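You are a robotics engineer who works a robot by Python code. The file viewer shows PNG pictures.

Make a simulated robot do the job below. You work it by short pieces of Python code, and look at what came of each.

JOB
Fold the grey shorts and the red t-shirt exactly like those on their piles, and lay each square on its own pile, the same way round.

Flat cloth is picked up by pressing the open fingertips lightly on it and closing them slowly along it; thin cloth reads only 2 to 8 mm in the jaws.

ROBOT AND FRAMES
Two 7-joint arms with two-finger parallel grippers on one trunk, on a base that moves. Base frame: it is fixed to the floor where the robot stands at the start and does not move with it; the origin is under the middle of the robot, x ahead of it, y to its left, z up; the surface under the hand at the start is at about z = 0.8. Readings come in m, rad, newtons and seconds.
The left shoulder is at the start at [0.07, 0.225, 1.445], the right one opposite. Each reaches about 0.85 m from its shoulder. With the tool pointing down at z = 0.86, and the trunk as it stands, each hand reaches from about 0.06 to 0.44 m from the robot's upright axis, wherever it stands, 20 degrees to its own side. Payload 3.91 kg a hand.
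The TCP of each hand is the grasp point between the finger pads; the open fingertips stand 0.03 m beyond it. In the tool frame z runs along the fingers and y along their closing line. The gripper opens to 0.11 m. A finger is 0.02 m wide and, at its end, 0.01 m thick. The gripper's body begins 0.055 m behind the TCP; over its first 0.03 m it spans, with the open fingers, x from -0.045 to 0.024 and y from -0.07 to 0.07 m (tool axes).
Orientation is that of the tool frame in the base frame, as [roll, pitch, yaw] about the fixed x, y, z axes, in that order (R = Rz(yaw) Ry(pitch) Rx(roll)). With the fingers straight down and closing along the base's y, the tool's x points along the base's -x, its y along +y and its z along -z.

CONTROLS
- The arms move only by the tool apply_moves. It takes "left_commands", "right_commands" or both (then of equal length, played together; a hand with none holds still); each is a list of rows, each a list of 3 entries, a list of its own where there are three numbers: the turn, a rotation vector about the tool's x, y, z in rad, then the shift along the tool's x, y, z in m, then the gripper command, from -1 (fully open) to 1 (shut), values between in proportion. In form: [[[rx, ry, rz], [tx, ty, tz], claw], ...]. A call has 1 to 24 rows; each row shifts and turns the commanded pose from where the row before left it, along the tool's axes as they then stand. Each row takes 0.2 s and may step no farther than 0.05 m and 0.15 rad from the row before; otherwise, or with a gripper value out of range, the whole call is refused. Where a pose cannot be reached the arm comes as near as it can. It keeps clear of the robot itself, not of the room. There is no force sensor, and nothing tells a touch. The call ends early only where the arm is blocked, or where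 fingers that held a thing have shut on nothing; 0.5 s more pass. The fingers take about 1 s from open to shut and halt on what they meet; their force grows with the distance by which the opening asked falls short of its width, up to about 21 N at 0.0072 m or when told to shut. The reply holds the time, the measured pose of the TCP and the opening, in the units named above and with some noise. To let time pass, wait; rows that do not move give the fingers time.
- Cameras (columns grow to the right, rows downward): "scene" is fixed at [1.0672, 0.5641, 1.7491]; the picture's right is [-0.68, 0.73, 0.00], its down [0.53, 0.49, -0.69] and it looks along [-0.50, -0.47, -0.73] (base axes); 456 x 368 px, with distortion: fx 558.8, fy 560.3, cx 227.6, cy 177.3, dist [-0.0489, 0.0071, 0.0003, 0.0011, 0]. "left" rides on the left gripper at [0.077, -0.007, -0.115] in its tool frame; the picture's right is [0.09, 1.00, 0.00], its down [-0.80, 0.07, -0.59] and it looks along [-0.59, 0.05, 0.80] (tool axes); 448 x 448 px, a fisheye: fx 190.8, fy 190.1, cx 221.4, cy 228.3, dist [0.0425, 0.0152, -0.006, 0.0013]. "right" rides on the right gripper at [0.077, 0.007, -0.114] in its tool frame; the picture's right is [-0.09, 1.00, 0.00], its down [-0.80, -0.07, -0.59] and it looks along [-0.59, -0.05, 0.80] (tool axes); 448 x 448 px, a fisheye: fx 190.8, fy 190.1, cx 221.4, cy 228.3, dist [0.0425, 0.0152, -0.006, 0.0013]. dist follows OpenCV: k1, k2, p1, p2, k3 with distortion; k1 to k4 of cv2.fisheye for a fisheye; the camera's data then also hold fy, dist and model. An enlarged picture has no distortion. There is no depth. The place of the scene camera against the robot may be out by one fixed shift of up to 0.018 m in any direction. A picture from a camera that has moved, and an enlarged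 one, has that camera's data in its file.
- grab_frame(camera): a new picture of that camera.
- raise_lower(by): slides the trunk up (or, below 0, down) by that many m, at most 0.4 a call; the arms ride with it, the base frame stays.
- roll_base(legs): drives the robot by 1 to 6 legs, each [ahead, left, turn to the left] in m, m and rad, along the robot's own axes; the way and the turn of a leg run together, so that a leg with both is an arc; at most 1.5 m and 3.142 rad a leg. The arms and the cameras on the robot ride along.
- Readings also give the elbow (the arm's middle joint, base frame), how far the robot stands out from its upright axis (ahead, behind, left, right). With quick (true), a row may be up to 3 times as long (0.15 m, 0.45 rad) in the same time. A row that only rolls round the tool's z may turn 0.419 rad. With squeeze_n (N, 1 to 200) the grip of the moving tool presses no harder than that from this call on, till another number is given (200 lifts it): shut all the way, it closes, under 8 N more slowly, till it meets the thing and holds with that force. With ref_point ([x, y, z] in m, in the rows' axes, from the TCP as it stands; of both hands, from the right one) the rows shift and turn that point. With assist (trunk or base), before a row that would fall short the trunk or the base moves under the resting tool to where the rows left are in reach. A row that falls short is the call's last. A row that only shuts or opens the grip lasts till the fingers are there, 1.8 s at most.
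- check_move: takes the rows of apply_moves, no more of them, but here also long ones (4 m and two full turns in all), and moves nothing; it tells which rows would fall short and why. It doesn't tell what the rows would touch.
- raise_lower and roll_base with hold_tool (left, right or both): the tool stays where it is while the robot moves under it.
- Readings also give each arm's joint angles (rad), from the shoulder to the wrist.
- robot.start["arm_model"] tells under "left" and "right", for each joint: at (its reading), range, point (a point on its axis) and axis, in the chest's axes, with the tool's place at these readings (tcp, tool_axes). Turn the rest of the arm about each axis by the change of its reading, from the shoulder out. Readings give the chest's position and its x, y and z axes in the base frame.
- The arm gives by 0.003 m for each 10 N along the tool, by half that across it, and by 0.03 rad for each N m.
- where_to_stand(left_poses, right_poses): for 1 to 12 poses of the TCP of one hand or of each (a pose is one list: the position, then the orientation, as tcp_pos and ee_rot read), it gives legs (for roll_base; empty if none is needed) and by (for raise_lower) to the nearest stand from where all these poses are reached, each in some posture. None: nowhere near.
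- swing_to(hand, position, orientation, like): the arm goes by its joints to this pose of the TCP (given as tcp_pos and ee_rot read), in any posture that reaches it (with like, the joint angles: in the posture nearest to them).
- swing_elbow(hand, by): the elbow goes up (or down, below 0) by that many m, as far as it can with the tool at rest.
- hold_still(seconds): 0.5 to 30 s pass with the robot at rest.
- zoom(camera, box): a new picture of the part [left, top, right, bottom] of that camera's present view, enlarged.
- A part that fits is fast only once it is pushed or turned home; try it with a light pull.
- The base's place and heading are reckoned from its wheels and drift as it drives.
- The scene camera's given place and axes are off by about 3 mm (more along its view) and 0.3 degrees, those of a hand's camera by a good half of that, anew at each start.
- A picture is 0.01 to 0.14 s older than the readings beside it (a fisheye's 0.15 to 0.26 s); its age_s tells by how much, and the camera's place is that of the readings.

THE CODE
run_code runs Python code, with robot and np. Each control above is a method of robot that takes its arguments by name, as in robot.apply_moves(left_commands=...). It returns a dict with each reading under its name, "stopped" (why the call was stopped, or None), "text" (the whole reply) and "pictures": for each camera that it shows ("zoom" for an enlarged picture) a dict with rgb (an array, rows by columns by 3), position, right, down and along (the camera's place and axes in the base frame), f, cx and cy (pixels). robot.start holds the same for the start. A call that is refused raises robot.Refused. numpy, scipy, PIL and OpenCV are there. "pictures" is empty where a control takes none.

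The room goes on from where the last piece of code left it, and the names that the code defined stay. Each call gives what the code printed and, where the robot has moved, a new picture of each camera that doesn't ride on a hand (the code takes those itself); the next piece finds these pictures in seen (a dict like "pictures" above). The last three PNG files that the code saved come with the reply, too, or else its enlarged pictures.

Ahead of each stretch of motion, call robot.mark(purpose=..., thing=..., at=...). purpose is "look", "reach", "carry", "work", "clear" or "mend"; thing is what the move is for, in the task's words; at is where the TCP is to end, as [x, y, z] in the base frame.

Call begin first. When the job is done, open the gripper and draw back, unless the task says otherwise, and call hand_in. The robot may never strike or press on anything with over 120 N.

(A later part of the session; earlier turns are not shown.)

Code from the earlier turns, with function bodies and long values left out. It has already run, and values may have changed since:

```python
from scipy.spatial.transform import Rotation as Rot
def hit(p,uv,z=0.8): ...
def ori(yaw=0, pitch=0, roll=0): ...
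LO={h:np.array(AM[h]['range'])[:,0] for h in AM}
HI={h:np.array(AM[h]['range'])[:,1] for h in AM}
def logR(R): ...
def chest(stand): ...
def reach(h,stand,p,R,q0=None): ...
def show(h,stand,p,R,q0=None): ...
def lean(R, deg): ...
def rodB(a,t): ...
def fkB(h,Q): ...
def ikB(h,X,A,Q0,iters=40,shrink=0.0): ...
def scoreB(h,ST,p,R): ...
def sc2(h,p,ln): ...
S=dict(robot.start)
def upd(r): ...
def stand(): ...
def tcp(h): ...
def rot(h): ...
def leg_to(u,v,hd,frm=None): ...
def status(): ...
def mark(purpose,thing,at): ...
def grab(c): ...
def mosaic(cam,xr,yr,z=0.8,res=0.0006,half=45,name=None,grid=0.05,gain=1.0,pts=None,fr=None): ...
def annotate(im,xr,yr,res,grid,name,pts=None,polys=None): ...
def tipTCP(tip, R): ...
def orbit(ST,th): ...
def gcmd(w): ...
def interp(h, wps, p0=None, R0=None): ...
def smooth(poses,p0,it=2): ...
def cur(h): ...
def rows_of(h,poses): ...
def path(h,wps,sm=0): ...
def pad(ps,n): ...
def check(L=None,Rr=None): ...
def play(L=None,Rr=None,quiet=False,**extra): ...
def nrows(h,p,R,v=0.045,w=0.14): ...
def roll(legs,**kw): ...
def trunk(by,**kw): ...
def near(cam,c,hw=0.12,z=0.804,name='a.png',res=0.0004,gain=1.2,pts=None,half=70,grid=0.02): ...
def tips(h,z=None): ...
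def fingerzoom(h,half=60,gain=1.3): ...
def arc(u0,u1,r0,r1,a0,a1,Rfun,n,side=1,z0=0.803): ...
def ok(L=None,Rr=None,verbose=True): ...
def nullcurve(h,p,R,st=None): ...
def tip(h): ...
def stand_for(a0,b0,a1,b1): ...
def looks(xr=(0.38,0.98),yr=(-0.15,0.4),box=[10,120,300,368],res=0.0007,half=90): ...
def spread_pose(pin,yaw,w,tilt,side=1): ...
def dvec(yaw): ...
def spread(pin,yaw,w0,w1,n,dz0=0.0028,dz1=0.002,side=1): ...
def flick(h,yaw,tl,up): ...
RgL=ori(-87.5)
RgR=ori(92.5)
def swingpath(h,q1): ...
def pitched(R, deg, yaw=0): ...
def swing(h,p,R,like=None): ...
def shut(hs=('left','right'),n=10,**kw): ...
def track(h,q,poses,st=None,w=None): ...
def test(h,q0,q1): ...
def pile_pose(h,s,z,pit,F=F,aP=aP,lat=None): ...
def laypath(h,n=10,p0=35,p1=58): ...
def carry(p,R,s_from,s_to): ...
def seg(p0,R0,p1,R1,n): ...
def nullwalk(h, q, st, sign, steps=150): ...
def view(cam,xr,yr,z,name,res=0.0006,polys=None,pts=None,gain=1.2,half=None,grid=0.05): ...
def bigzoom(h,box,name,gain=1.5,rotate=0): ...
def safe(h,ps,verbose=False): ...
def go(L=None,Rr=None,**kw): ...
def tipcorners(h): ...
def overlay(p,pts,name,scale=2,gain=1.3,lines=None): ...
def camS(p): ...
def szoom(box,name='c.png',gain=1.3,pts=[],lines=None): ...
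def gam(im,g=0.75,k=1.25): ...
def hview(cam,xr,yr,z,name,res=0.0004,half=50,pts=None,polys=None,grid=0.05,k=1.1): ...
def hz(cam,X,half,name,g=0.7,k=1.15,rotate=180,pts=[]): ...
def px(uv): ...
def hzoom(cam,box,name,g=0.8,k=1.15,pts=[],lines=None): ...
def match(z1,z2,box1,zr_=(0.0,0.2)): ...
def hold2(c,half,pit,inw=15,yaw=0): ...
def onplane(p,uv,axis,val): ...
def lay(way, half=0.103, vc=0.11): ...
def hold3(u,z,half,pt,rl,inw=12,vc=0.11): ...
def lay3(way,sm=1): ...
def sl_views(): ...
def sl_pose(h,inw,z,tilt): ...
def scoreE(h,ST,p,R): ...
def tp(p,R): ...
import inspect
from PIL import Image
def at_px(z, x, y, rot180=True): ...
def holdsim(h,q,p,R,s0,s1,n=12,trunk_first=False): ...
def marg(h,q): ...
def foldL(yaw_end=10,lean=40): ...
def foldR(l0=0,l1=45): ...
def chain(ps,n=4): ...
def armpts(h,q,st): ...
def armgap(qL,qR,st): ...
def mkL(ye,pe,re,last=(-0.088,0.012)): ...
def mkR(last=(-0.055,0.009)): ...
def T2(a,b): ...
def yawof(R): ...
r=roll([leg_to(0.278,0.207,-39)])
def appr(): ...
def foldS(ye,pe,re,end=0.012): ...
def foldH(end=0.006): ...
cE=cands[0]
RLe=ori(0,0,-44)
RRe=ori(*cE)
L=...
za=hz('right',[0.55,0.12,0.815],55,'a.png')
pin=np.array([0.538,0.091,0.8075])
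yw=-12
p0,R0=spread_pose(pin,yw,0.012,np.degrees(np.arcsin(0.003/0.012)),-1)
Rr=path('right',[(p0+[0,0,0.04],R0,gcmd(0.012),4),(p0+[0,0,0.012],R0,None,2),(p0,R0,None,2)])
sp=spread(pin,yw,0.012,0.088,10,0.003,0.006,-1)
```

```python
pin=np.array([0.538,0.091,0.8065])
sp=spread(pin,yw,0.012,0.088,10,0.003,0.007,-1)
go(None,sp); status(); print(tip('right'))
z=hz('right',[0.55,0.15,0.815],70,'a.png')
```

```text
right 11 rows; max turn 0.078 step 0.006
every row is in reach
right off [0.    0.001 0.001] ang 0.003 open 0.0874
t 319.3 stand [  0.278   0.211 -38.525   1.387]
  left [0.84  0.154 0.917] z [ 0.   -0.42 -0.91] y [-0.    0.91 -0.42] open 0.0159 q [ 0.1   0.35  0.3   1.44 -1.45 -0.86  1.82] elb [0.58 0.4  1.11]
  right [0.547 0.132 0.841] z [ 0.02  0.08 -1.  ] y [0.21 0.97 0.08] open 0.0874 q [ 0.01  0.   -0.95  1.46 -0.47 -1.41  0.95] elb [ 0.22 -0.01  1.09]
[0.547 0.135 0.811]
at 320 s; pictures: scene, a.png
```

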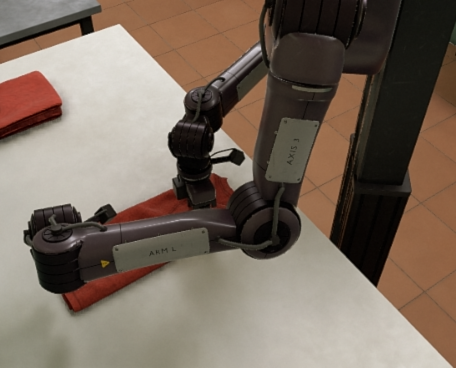

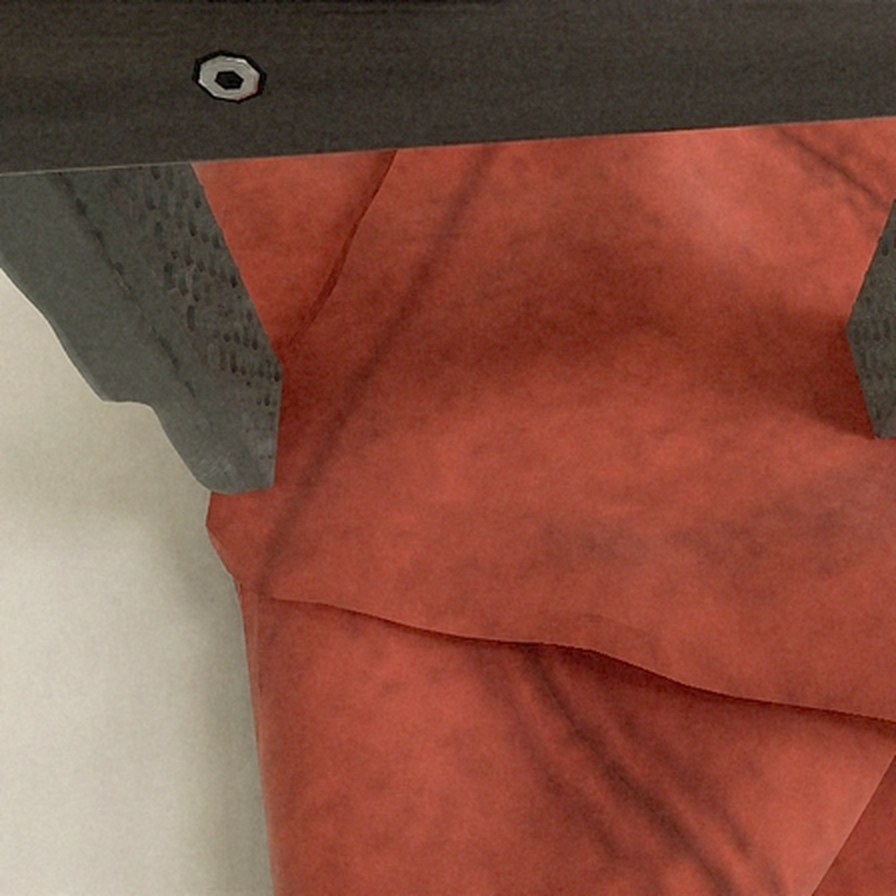

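```python
pE,RE=cur('right')
Rr=path('right',[(pE+[0,0,0.02],ori(yw,0,3),None,2),(pE+[0,-0.01,0.08],ori(yw,0,0),None,3)])
mark('clear','red t-shirt',Rr[-1][0])
go(None,Rr); status()
hview('right',(0.40,0.72),(-0.07,0.26),0.81,'r.png',res=0.0004)
import linecache
ks=sorted([k for k in linecache.cache if k.startswith('code') and k[4:].isdigit()],key=lambda k:int(k[4:]))
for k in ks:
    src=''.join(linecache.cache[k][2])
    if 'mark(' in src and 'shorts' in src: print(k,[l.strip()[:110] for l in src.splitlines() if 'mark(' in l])
```

```text
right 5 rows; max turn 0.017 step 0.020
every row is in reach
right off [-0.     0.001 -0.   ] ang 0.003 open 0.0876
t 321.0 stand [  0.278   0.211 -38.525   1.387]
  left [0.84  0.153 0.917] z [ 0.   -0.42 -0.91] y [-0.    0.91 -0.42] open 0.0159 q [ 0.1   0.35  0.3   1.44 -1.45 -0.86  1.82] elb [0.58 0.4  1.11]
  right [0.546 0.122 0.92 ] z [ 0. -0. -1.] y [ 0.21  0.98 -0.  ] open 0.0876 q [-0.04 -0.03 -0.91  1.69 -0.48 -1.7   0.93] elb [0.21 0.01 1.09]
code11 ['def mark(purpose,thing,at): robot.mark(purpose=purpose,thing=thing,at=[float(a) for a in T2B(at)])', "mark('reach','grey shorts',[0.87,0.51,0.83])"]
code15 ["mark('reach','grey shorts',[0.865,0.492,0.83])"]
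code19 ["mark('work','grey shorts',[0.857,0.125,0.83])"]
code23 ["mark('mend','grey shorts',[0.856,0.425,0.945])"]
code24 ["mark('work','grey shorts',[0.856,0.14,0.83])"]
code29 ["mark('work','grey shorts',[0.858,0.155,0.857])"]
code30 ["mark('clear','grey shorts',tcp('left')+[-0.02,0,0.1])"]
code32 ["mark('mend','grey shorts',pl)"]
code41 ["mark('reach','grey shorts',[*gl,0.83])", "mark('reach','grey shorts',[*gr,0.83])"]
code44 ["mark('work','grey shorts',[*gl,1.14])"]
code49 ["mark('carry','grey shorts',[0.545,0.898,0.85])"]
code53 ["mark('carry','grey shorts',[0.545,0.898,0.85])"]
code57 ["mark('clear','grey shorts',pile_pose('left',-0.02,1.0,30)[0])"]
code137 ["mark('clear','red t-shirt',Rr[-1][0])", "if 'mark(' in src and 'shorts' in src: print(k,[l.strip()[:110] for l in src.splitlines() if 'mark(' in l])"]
at 321 s; pictures: scene, r.png
```

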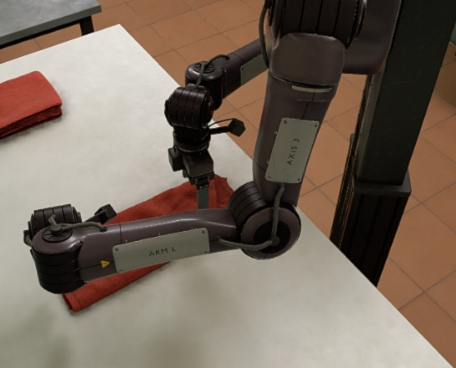

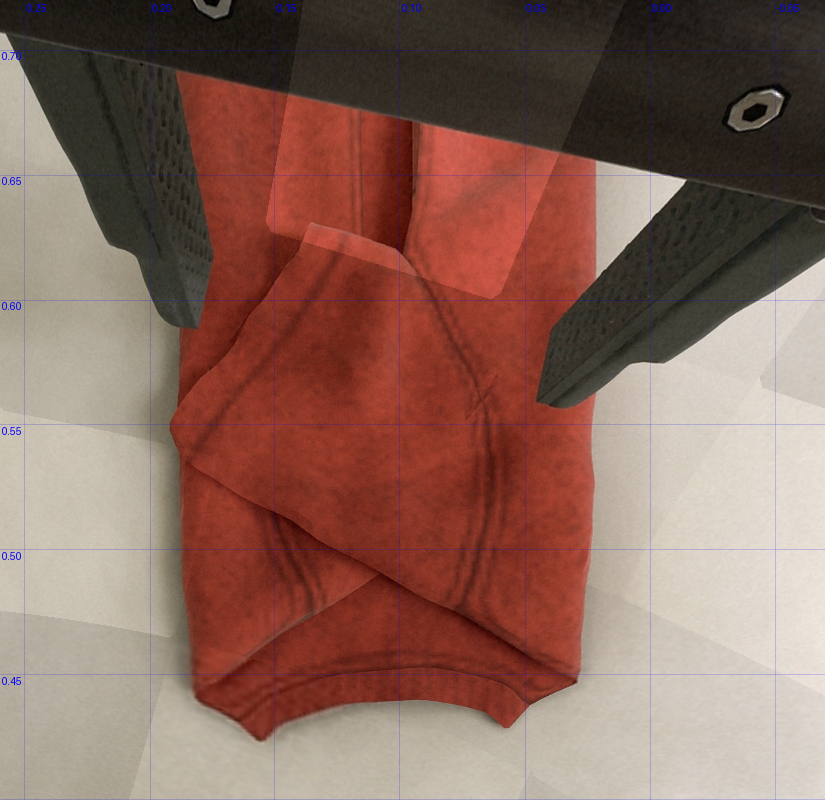

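```python
print(S['stands out'],RgL,RgR,sep='\n')
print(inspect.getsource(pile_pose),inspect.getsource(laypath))
VC=0.108; SG={'left':1,'right':-1}
def HP(h,u,z,pit,half=0.06,yaw=0,vc=None,splay=0):
    s=SG[h]; R=pitched(ori(-90*s),pit,0)
    R=Rot.from_euler('x',-s*splay,degrees=True).as_matrix()@R
    return tp([u,(VC if vc is None else vc)+s*half,z],R)
rng=np.random.default_rng(0)
def sols(h,p,R,st,n=150):
    c,Rc=chest(st); X=Rc.T@(p-c); A=Rc.T@R
    Q,e,m,pts=ikB(h,np.tile(X,(n,1)),np.tile(A,(n,1,1)),rng.uniform(LO[h],HI[h],(n,7)),iters=80)
    k=e<0.002; return Q[k],m[k],(pts[k][:,3]@Rc.T+c)
for cz in (1.36,1.32,1.28):
    st=np.array([0.275,VC,0,cz]); Q,m,E=sols('left',*HP('left',0.853,0.803,-7),st)
    seen_=[]
    for i in np.argsort(-m):
        if all(np.abs(Q[i]-q).max()>0.5 for q in seen_): seen_.append(Q[i]); print(cz,Q[i],'%.2f'%m[i],E[i])
```

```text
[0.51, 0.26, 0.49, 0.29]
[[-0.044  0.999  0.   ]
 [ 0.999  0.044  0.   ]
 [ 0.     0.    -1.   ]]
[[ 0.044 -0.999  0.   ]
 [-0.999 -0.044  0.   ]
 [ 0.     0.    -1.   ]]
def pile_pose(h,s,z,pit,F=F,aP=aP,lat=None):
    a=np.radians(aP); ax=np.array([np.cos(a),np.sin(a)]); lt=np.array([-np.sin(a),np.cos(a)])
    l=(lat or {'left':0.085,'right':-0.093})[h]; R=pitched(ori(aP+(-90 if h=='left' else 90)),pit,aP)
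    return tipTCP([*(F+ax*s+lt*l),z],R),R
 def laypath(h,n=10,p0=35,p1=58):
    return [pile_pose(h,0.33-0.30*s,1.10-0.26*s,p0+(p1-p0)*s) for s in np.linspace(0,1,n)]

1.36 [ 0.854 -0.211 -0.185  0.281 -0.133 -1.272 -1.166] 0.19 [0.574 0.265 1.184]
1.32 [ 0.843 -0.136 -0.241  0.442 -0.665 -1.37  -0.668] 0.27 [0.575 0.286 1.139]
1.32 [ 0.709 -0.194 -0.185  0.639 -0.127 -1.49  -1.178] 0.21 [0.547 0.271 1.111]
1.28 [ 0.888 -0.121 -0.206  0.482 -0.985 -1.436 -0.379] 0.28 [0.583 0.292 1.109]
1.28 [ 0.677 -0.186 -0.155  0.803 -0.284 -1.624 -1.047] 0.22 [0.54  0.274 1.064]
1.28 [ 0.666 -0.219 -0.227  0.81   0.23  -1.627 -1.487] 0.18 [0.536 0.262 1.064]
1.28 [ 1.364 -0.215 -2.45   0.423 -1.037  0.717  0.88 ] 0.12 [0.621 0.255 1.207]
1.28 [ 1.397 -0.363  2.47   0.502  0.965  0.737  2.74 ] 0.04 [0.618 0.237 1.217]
at 321 s; pictures: none, as the robot has not moved
```

```python
def simseq(h,q,items,verbose=True):
    # items: (stand, [poses]); returns last q
    worst=0; mm=9
    for st,ps in items:
        o=track(h,q,ps,np.array(st,float)); q=o[-1][0]
        e=max(x[2] for x in o); m=min(marg(h,x[0]) for x in o); worst=max(worst,e); mm=min(mm,m)
        if verbose: print(' ',h,q,o[-1][1],'err %.3f marg %.2f'%(e,m))
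    return q,worst,mm
s0=stand()
for cz in (1.33,):
  A=[0.275,VC,0,cz]; B=[0.095,VC,0,cz]; A0=[0.275,VC,0,s0[3]]
  for h in ('left','right'):
    p,R=cur(h); q=S[h+'_joint angles']
    if h=='left':
        o=holdsim(h,q,p,R,s0,A); q=o[-1][0]; print('hold',q,max(x[2] for x in o)); pa,Ra=p,R
    else:
        pa,Ra=HP(h,0.75,0.90,0,half=0.10); pb,Rb=carry(pa,Ra,A,s0); print(pb,yawof(Rb))
        q,_,_=simseq(h,q,[(s0,seg(p,R,pb,Rb,10))])
    simseq(h,q,[(A,chain([(pa,Ra),HP(h,0.853,0.86,-3),HP(h,0.853,0.803,-7)],6)),(A,chain([HP(h,0.853,0.803,-7),HP(h,0.81,0.90,8),HP(h,0.76,0.935,20)])),
      (B,chain([HP(h,0.58,0.935,20),HP(h,0.52,0.875,35),HP(h,0.469,0.83,44)])),(B,chain([HP(h,0.469,0.83,44),HP(h,0.445,0.86,44)])),(B,chain([HP(h,0.445,0.86,44),HP(h,0.55,0.90,20),HP(h,0.645,0.86,0),HP(h,0.645,0.805,-8)])),
      (B,chain([HP(h,0.645,0.805,-8),HP(h,0.60,0.95,15),HP(h,0.52,1.08,40)]))])
```

```text
hold [ 0.736  0.02  -0.162  0.826 -1.464 -1.009  1.57 ] 0.00012124655456114668
  left [ 1.048 -0.173 -0.396  0.06  -0.733 -1.114 -0.576] [0.604 0.272 1.201] err 0.000 marg 0.00
  left [ 1.099  0.466 -1.378  1.715 -1.441 -0.737  1.125] [0.589 0.449 1.209] err 0.000 marg 0.01
  left [ 1.167  0.383 -2.277  1.925 -0.377 -1.366  1.018] [0.416 0.43  1.208] err 0.000 marg 0.10
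  left [ 1.125  0.46  -2.197  2.052 -0.424 -1.468  0.976] [0.404 0.451 1.202] err 0.000 marg 0.31
  left [ 0.815 -0.098 -0.311  0.481 -0.957 -1.327 -0.367] [0.39  0.296 1.141] err 0.000 marg 0.01
  left [-0.043 -0.287 -0.261  2.313 -1.463 -1.958 -0.108] [0.168 0.242 1.044] err 0.000 marg 0.00
[ 0.587 -0.163  0.987] 51.47543220212124
  right [ 0.234 -0.3    0.093  1.556 -1.01  -1.944 -0.615] [0.31  0.008 1.113] err 0.000 marg 0.06
  right [ 0.848 -0.147 -0.253  0.402 -0.587 -1.341 -0.732] [ 0.575 -0.069  1.15 ] err 0.000 marg 0.10
  right [ 0.176 -0.075 -0.243  1.765 -1.176 -1.693 -0.17 ] [ 0.413 -0.091  1.04 ] err 0.000 marg 0.24
  right [ 1.109  0.445 -2.305  1.932  0.102 -1.376  0.549] [ 0.403 -0.234  1.196] err 0.000 marg 0.26
  right [ 1.144  0.463 -2.319  2.06   0.105 -1.471  0.55 ] [ 0.405 -0.239  1.205] err 0.000 marg 0.25
  right [ 0.671 -0.139 -0.193  0.687 -0.637 -1.494 -0.702] [ 0.36  -0.073  1.111] err 0.000 marg 0.26
  right [ 0.03   0.007 -0.419  2.346 -1.033 -1.862 -0.216] [ 0.188 -0.112  1.031] err 0.000 marg 0.14
at 321 s; pictures: none, as the robot has not moved
```

```python
A=np.array([0.275,VC,0,1.33]); s0=stand(); PS={}
for h in ('left','right'):
    pa,Ra=HP(h,0.76,0.895,0,half=0.085); pb,Rb=carry(pa,Ra,A,s0); PS[h]=path(h,[(pb,Rb,gcmd(0.036),12)])
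mark('reach','red t-shirt',HP('left',0.853,0.803,-7)[0])
go(PS['left'],PS['right']); status()
r=roll([leg_to(0.275,VC,0)]); print(r['stopped']); r=trunk(1.33-stand()[3]); print(r['stopped']); status()
hview('scene',(0.38,0.98),(-0.1,0.3),0.806,'top.png',res=0.0006)
hview('left',(0.68,0.93),(-0.03,0.25),0.806,'l.png',res=0.0004)
hview('right',(0.68,0.93),(-0.03,0.25),0.806,'r.png',res=0.0004)
```

```text
left 12 rows; max turn 0.189 step 0.019
right 12 rows; max turn 0.092 step 0.024
right hand would fall short: row 4, 5, 6, 7, 8, 9, 10, 11, 12 (row 4: the arm would meet the robot's body; short by 0.012 m and 0.052 rad; another posture of the arm reaches the last pose; with assist the robot looks for a place from which the rows are in reach)
Traceback (most recent call last):
  File "code141", line 5, in <module>
    go(PS['left'],PS['right']); status()
    ~~^^^^^^^^^^^^^^^^^^^^^^^^
  File "code58", line 7, in go
    if not ok(L,Rr): raise RuntimeError('not in reach')
                     ^^^^^^^^^^^^^^^^^^^^^^^^^^^^^^^^^^
RuntimeError: not in reach
at 321 s; pictures: scene
```

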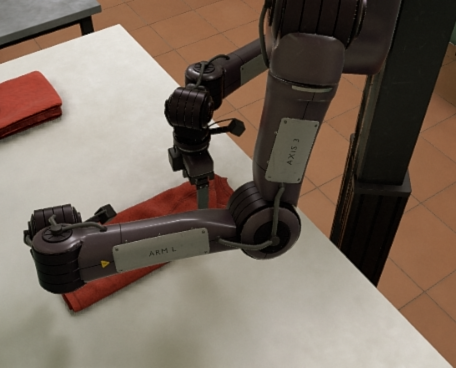

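```python
pa,Ra=HP('left',0.76,0.895,0,half=0.085); pb,Rb=carry(pa,Ra,A,s0); L=path('left',[(pb,Rb,gcmd(0.036),16)])
pa,Ra=HP('right',0.76,0.895,0,half=0.085); pb,Rb=carry(pa,Ra,A,s0); p,R=cur('right'); good=None
for f,yv,dz,pit in [(0.5,-12,0,0),(0.6,-5,0,0),(0.7,0,0,0),(0.5,-5,-0.02,0),(0.6,10,0,12),(0.8,-10,0,0),(0.5,-20,0,15)]:
    Rr=path('right',[(p+(pb-p)*f+[0,0,dz],pitched(ori(yv),pit,-38),gcmd(0.06),7),(pb,Rb,gcmd(0.036),9)],1)
    k=ok(L,Rr,verbose=False); print(f,yv,dz,pit,k)
    if k and good is None: good=Rr
print([ (q,e) for q,e in nullwalk('right',S['right_joint angles'],stand(),1)[::8]])
```

```text
0.5 -12 0 0 False
0.6 -5 0 0 False
0.7 0 0 0 False
0.5 -5 -0.02 0 False
0.6 10 0 12 True
0.8 -10 0 0 False
0.5 -20 0 15 True
[(array([-0.046, -0.037, -0.902,  1.685, -0.522, -1.697,  0.957]), array([0.204, 0.015, 1.088])), (array([-0.056, -0.092, -0.818,  1.646, -0.834, -1.716,  1.182]), array([0.212, 0.028, 1.09 ])), (array([-0.061, -0.163, -0.735,  1.589, -1.14 , -1.752,  1.405]), array([0.225, 0.044, 1.093])), (array([-0.073, -0.256, -0.639,  1.517, -1.438, -1.824,  1.611]), array([0.239, 0.065, 1.1  ]))]
at 321 s; pictures: scene
```

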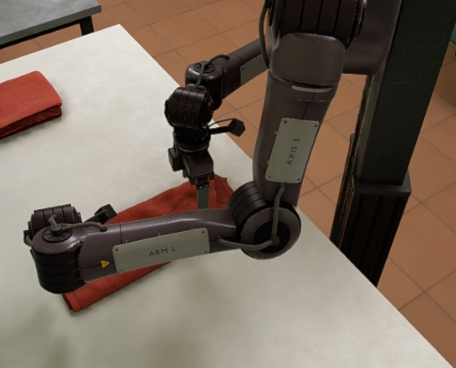

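```python
go(L,good); status()
r=roll([leg_to(0.275,VC,0)]); print(r['stopped']); r=trunk(1.33-stand()[3]); print(r['stopped']); status()
hview('scene',(0.38,0.98),(-0.1,0.3),0.806,'top.png',res=0.0006)
hview('left',(0.68,0.93),(-0.03,0.25),0.806,'l.png',res=0.0004)
hview('right',(0.68,0.93),(-0.03,0.25),0.806,'r.png',res=0.0004)
```

```text
left 16 rows; max turn 0.142 step 0.014
right 16 rows; max turn 0.084 step 0.025
every row is in reach
left off [-0.    -0.001  0.001] ang 0.003 open 0.0348
right off [-0.001 -0.     0.   ] ang 0.007 open 0.0356
t 325.6 stand [  0.278   0.211 -38.525   1.387]
  left [ 0.71  -0.025  0.983] z [-0. -0. -1.] y [ 0.78 -0.63 -0.  ] open 0.0348 q [ 1.37  0.42 -1.74  1.49 -1.3  -0.16  1.06] elb [0.76 0.25 1.33]
  right [ 0.603 -0.158  0.982] z [ 0.01  0.   -1.  ] y [-0.78  0.62 -0.  ] open 0.0356 q [ 0.17 -0.16 -0.18  1.64 -0.44 -1.85 -0.95] elb [ 0.28 -0.02  1.1 ]
None
None
t 329.9 stand [0.276 0.106 0.093 1.33 ]
  left [0.758 0.197 0.927] z [-0. -0. -1.] y [ 1.    0.01 -0.  ] open 0.0348 q [ 1.37  0.42 -1.74  1.49 -1.3  -0.16  1.06] elb [0.62 0.44 1.27]
  right [0.758 0.026 0.926] z [ 0.  0. -1.] y [-1.   -0.01 -0.  ] open 0.0356 q [ 0.17 -0.11 -0.26  1.65 -0.21 -1.84 -1.1 ] elb [ 0.42 -0.08  1.04]
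at 330 s; pictures: scene, top.png, l.png, r.png
```

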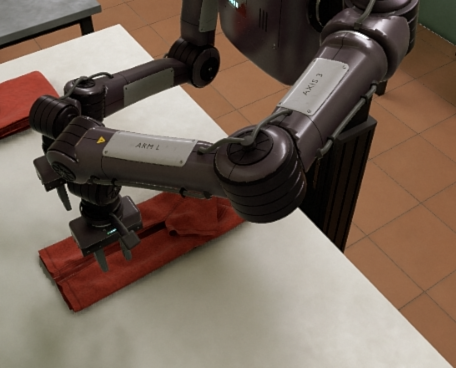

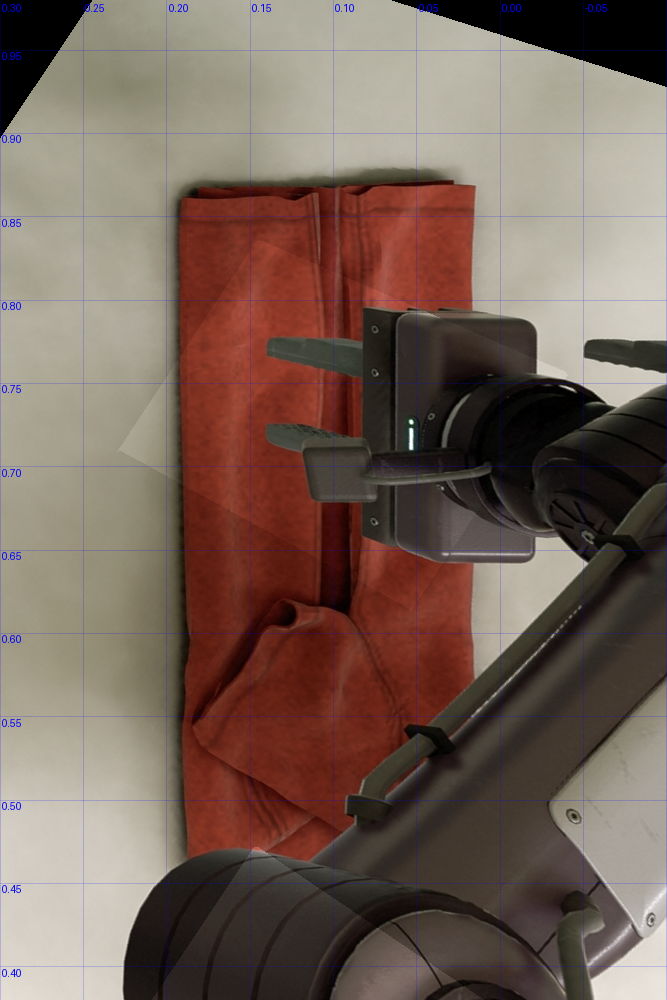

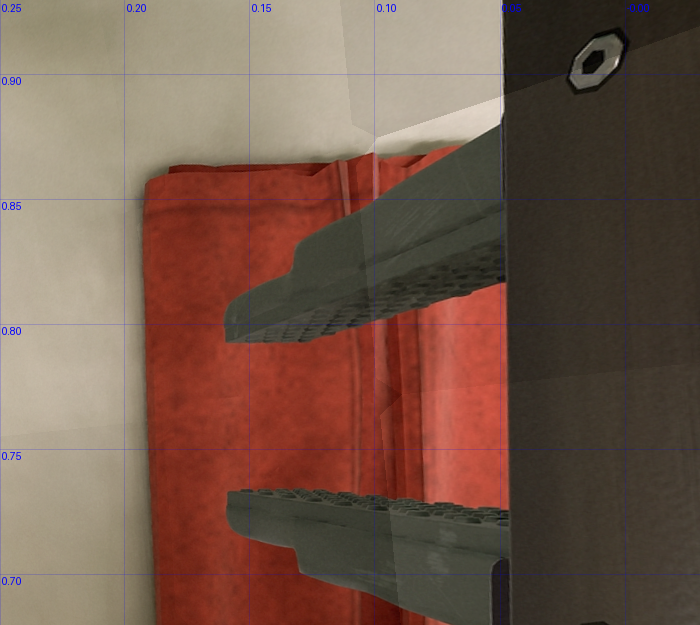

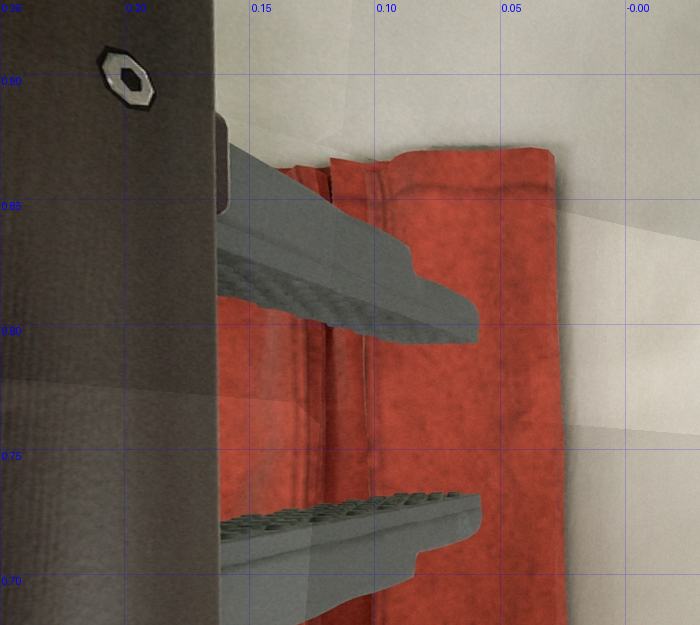

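```python
VC=0.109; UH={'left':0.852,'right':0.858}
PS={h:path(h,[(*HP(h,UH[h]-0.008,0.85,-4),gcmd(0.034),5),(*HP(h,UH[h],0.82,-7),None,2),(*HP(h,UH[h],0.802,-7),None,3)]) for h in UH}
PS2={h:interp(h,[(*HP(h,UH[h]-0.04,0.90,8),None,4),(*HP(h,0.76,0.935,20),None,3)],*PS[h][-1][:2]) for h in UH}
print(ok(PS['left']+PS2['left'],PS['right']+PS2['right']))
go(PS['left'],PS['right']); status(); print(tip('left'),tip('right'))
z=hz('left',tip('left'),50,'a.png'); z=hz('right',tip('right'),50,'b.png')
```

```text
left 17 rows; max turn 0.070 step 0.027
right 17 rows; max turn 0.070 step 0.027
every row is in reach
True
left 10 rows; max turn 0.026 step 0.021
right 10 rows; max turn 0.026 step 0.021
every row is in reach
left off [ 0.001 -0.001  0.002] ang 0.004 open 0.0341
right off [0.    0.    0.002] ang 0.004 open 0.0354
t 333.5 stand [0.276 0.106 0.093 1.331]
  left [0.857 0.168 0.834] z [-0.12  0.   -0.99] y [ 0.99 -0.   -0.12] open 0.0341 q [ 1.04 -0.16 -0.51  0.11 -0.91 -1.05 -0.38] elb [0.61 0.28 1.2 ]
  right [0.862 0.049 0.833] z [-0.12 -0.   -0.99] y [-0.99 -0.    0.12] open 0.0354 q [ 0.69 -0.19 -0.2   0.65 -0.16 -1.47 -1.14] elb [ 0.55 -0.06  1.12]
[0.853 0.168 0.804] [0.859 0.049 0.804]
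at 334 s; pictures: scene, a.png, b.png
```

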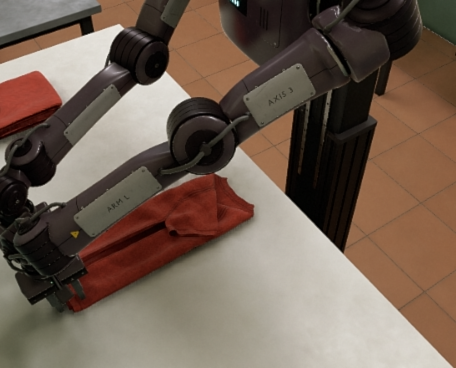

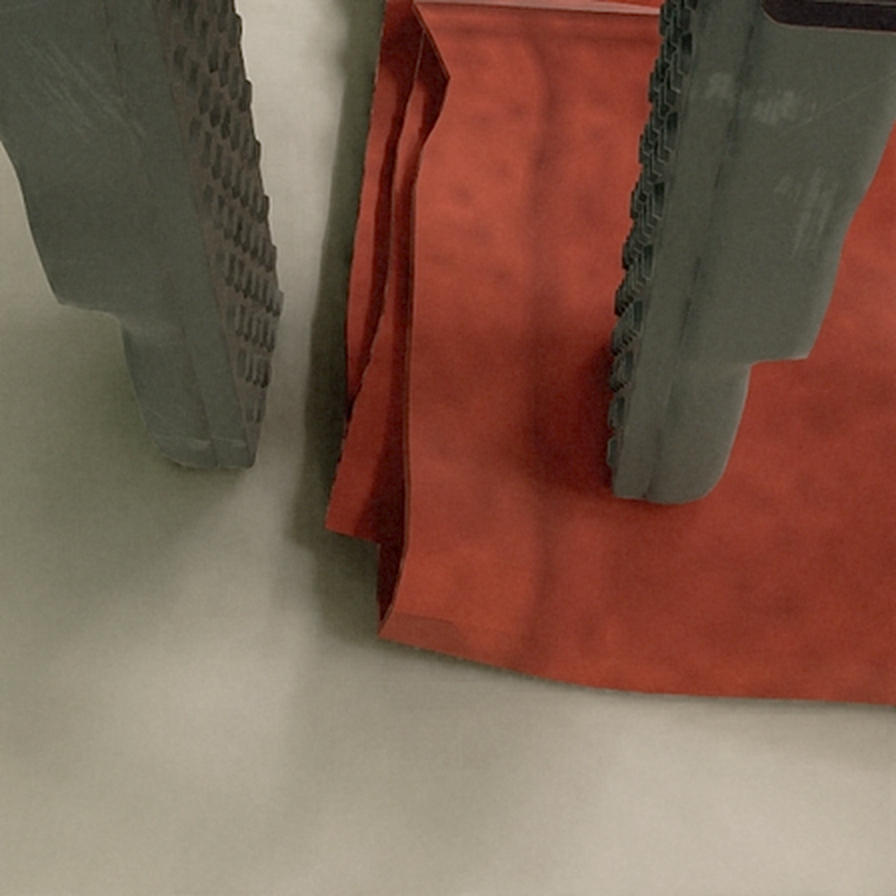

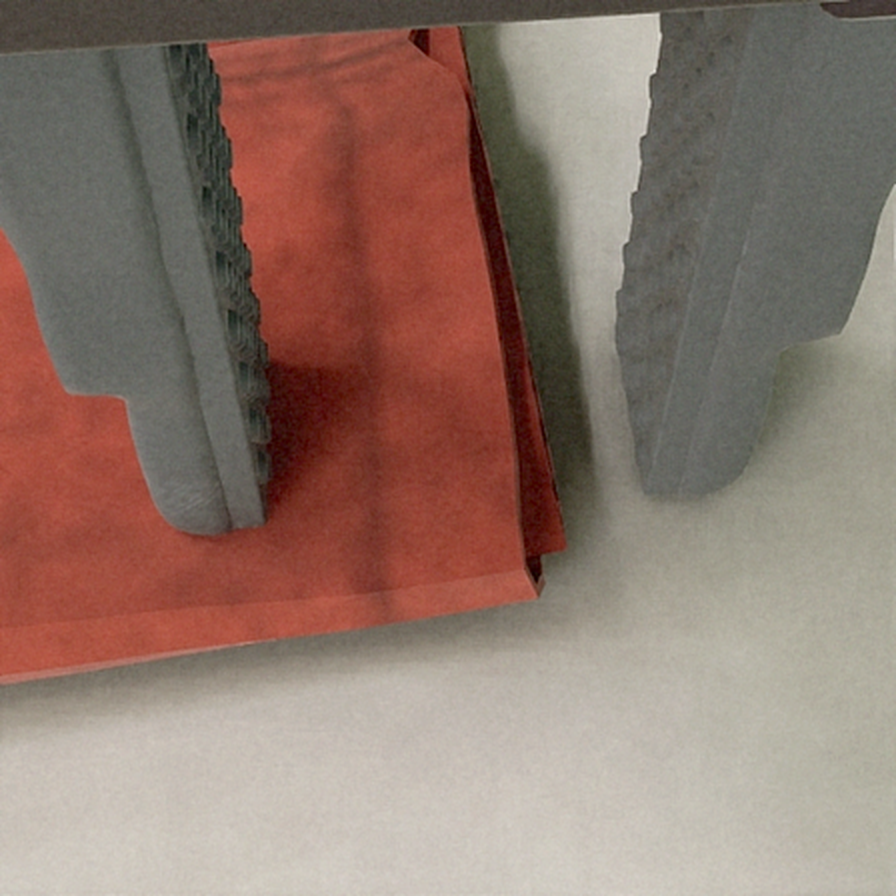

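```python
PS={h:path(h,[(None,None,gcmd(0.030),1),(*HP(h,UH[h]-0.012,0.8028,-7),1.0,7),(None,None,1.0,2)]) for h in UH}
go(PS['left'],PS['right']); status(); print(tip('left'),tip('right'))
z=hz('left',tip('left'),50,'a.png'); z=hz('right',tip('right'),50,'b.png')
hview('scene',(0.38,0.98),(-0.1,0.3),0.806,'top.png',res=0.0006)
```

```text
left 10 rows; max turn 0.000 step 0.002
right 10 rows; max turn 0.000 step 0.002
every row is in reach
left off [ 0.003 -0.001  0.001] ang 0.005 open 0.0039
right off [0.001 0.001 0.001] ang 0.005 open 0.0042
t 335.9 stand [0.276 0.106 0.093 1.33 ]
  left [0.846 0.168 0.834] z [-0.12  0.   -0.99] y [ 0.99 -0.   -0.12] open 0.0039 q [ 0.93 -0.09 -0.49  0.35 -1.05 -1.14 -0.23] elb [0.6  0.3  1.16]
  right [0.851 0.05  0.833] z [-0.12  0.   -0.99] y [-0.99 -0.    0.12] open 0.0042 q [ 0.62 -0.18 -0.2   0.77 -0.17 -1.52 -1.13] elb [ 0.54 -0.06  1.1 ]
[0.843 0.168 0.804] [0.847 0.05  0.804]
at 336 s; pictures: scene, a.png, b.png, top.png
```

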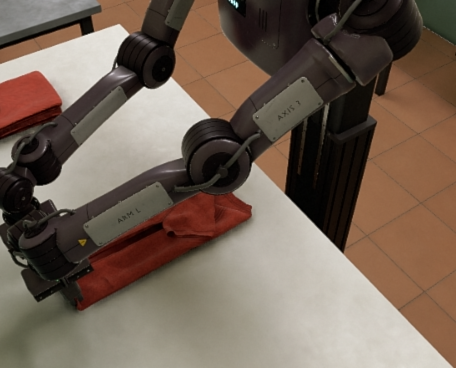

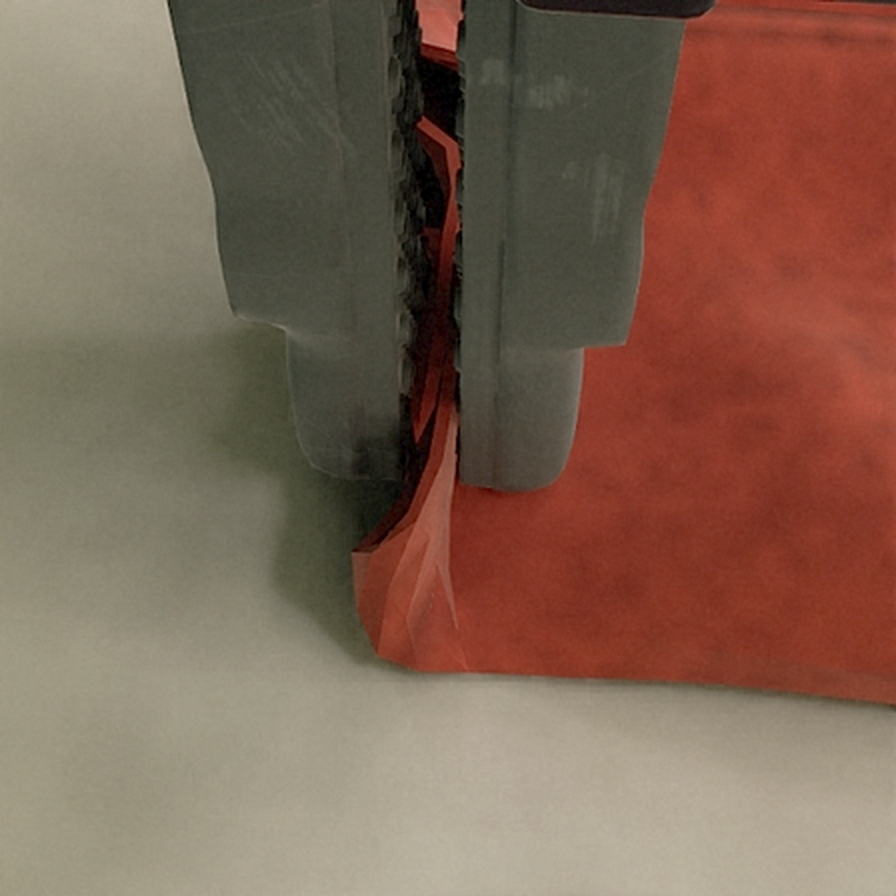

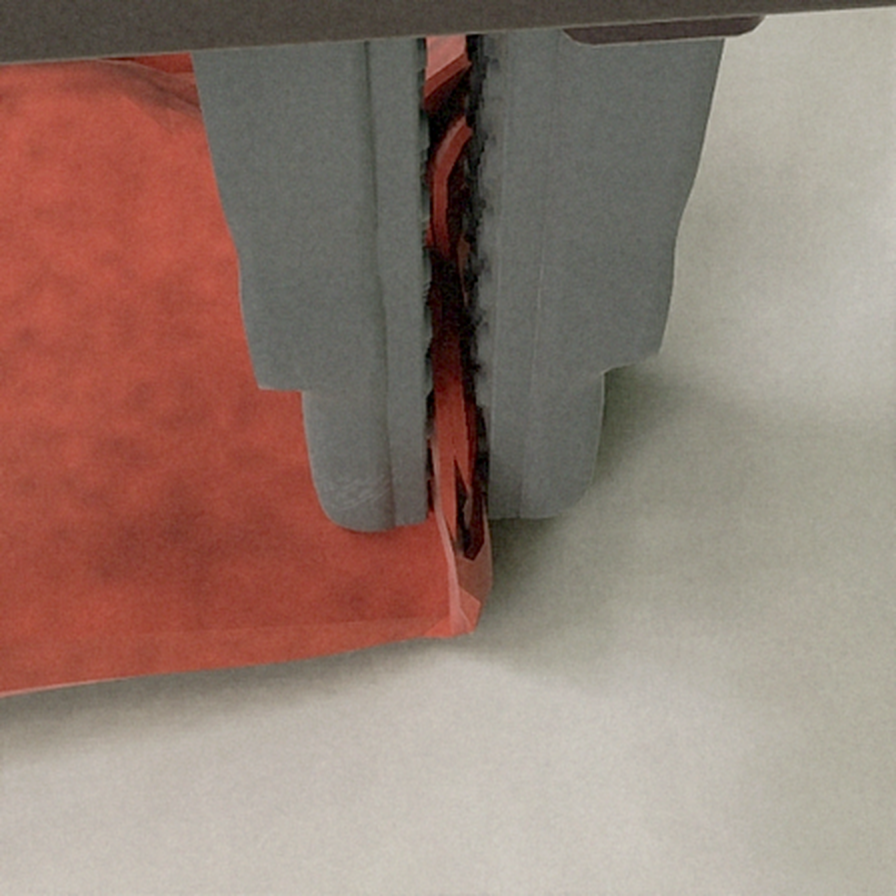

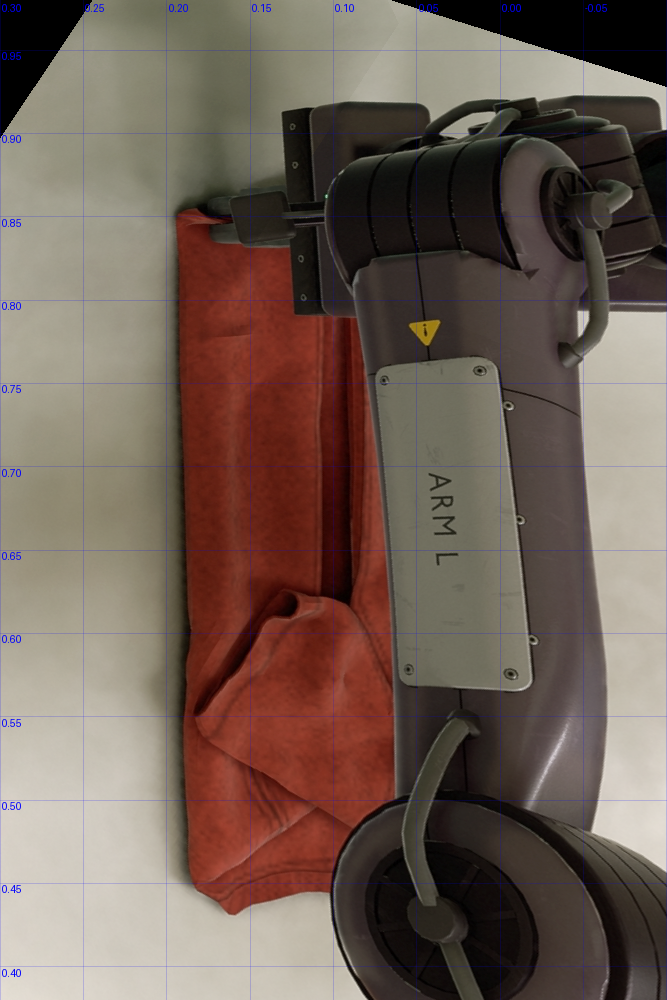

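```python
DU={'left':-0.003,'right':0.003}
PS={h:path(h,[(*HP(h,0.832+DU[h],0.85,-2),None,2),(*HP(h,0.80+DU[h],0.905,8),None,3),(*HP(h,0.745+DU[h],0.95,18),None,3)],1) for h in UH}
mark('work','red t-shirt',HP('left',0.467,0.83,44)[0])
go(PS['left'],PS['right']); status(); print(tip('left'),tip('right'))
_=szoom([0,110,300,368],'c.png')
Image.fromarray(np.hstack([gam(grab('left')['rgb'],0.8,1.1),gam(grab('right')['rgb'],0.8,1.1)])).rotate(180).resize((1792,896),Image.LANCZOS).save('h.png')
```

```text
left 8 rows; max turn 0.058 step 0.025
right 8 rows; max turn 0.058 step 0.025
every row is in reach
left off [-0.001  0.     0.   ] ang 0.003 open 0.0039
right off [-0.001  0.    -0.   ] ang 0.003 open 0.0042
t 339.5 stand [0.276 0.106 0.093 1.33 ]
  left [0.732 0.169 0.979] z [ 0.31 -0.   -0.95] y [0.95 0.   0.31] open 0.0039 q [ 0.06  0.02 -0.39  1.96 -0.48 -1.73 -0.72] elb [0.38 0.33 1.03]
  right [0.738 0.049 0.978] z [ 0.31  0.   -0.95] y [-0.95 -0.   -0.31] open 0.0042 q [ 0.09  0.09 -0.49  1.96 -0.2  -1.72 -0.87] elb [ 0.4  -0.14  1.03]
[0.741 0.169 0.95 ] [0.747 0.049 0.95 ]
at 340 s; pictures: scene, c.png, h.png
```

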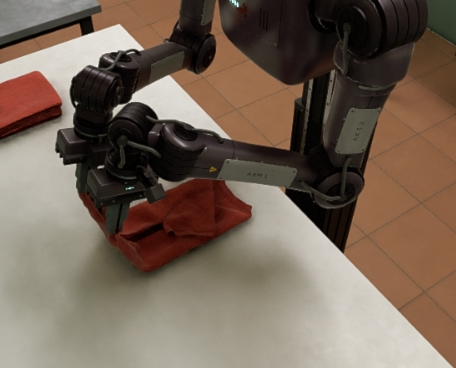

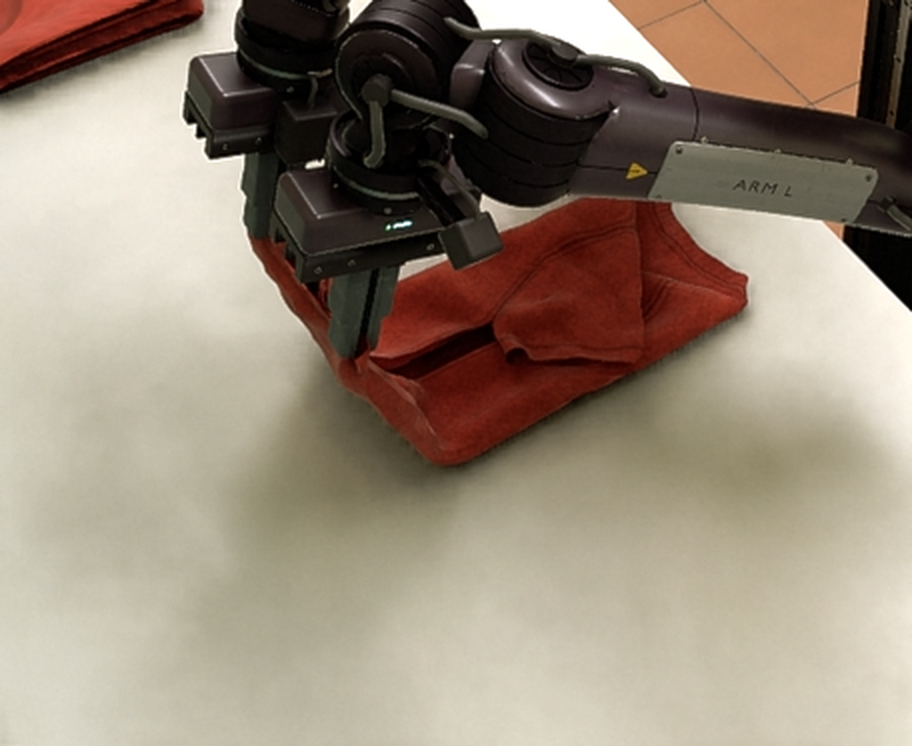

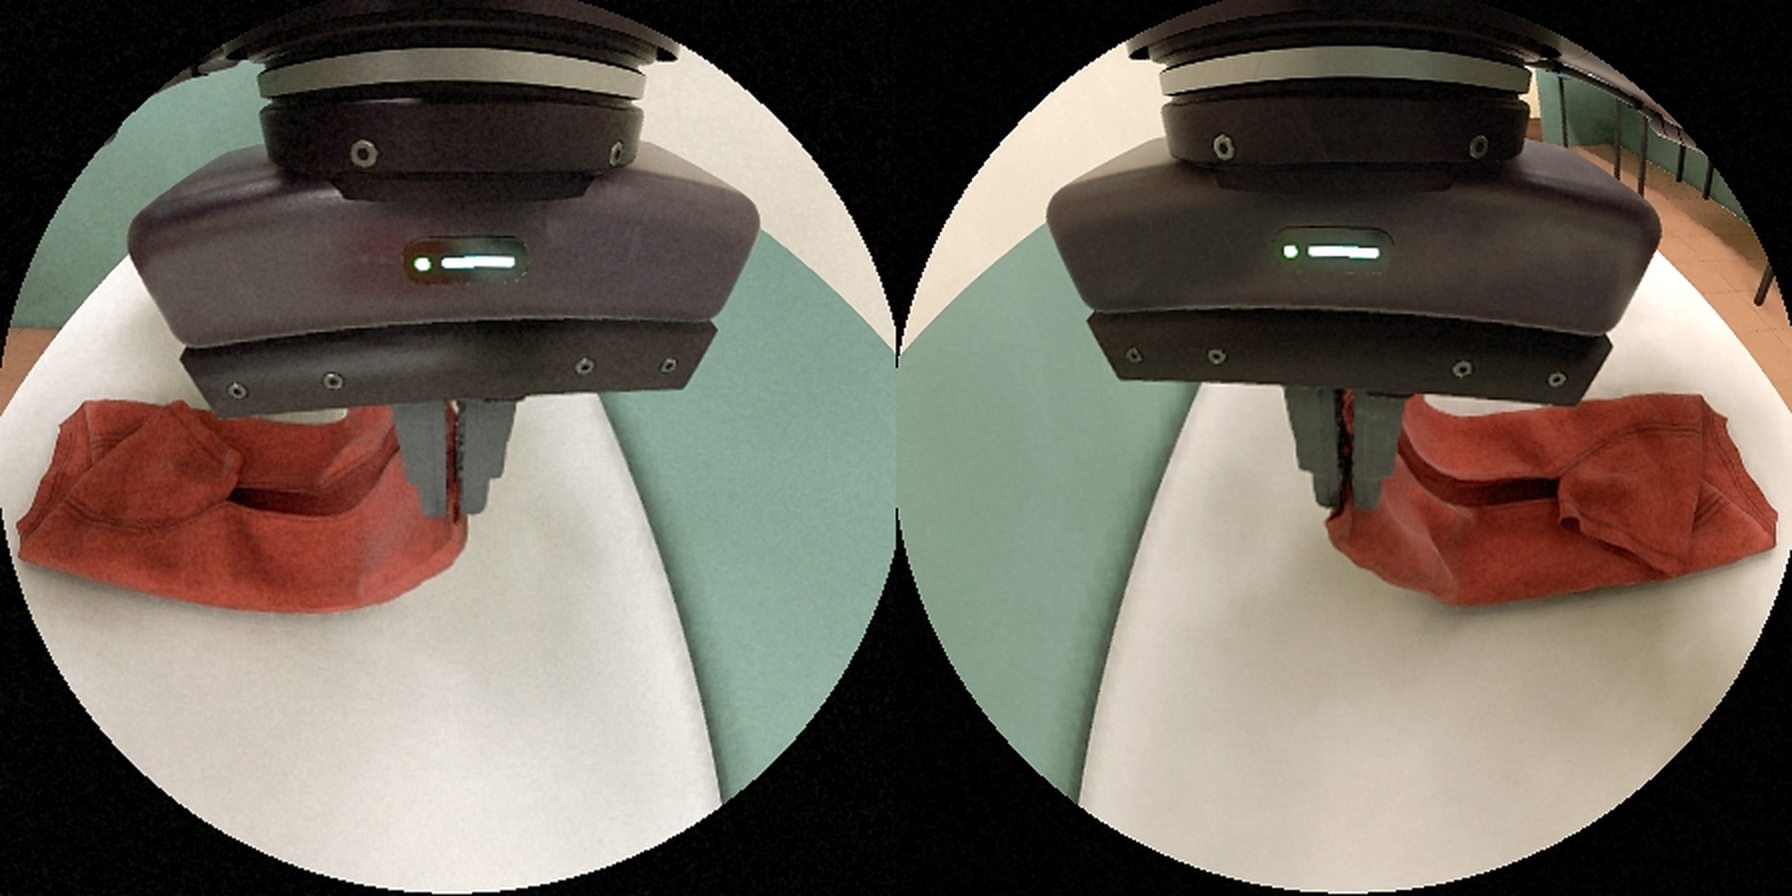

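```python
s0=stand(); DU2={'left':-0.004,'right':0.004}
for back in (0.17,0.19):
    B=s0.copy(); B[0]-=back; B[1]-=back*np.radians(s0[2]); PS={}
    for h in UH:
        W=[HP(h,0.53+DU2[h],0.905,30),HP(h,0.495+DU2[h],0.862,39),HP(h,0.471+DU2[h],0.83,44),HP(h,0.445,0.86,44),HP(h,0.55,0.90,20),HP(h,0.645,0.86,0),HP(h,0.645,0.805,-8)]
        PS[h]=path(h,[(*carry(p,R,B,s0),None,3) for p,R in W])
    print(back); ok(PS['left'],PS['right'])
```

```text
0.17
left 21 rows; max turn 0.140 step 0.042
right 21 rows; max turn 0.140 step 0.042
every row is in reach
0.19
left 21 rows; max turn 0.140 step 0.042
right 21 rows; max turn 0.140 step 0.042
every row is in reach
at 340 s; pictures: scene
```

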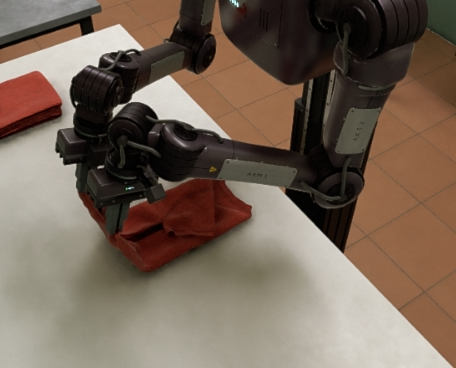

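```python
r=roll([[-0.165,0,0]]); print(r['stopped']); status(); print(tip('left'),tip('right'))
_=szoom([0,110,300,368],'c.png')
hview('left',(0.38,0.76),(-0.03,0.25),0.805,'l.png',res=0.0005)
hview('right',(0.38,0.76),(-0.03,0.25),0.805,'r.png',res=0.0005)
```

```text
None
t 341.6 stand [ 0.116  0.103 -0.079  1.33 ]
  left [0.569 0.166 0.978] z [ 0.31 -0.   -0.95] y [ 0.95 -0.    0.31] open 0.0039 q [ 0.06  0.02 -0.39  1.96 -0.48 -1.73 -0.72] elb [0.22 0.33 1.03]
  right [0.575 0.046 0.978] z [ 0.31  0.   -0.95] y [-0.95  0.   -0.31] open 0.0042 q [ 0.09  0.09 -0.49  1.95 -0.2  -1.72 -0.87] elb [ 0.23 -0.14  1.03]
[0.578 0.166 0.95 ] [0.584 0.046 0.949]
at 342 s; pictures: scene, c.png, l.png, r.png
```

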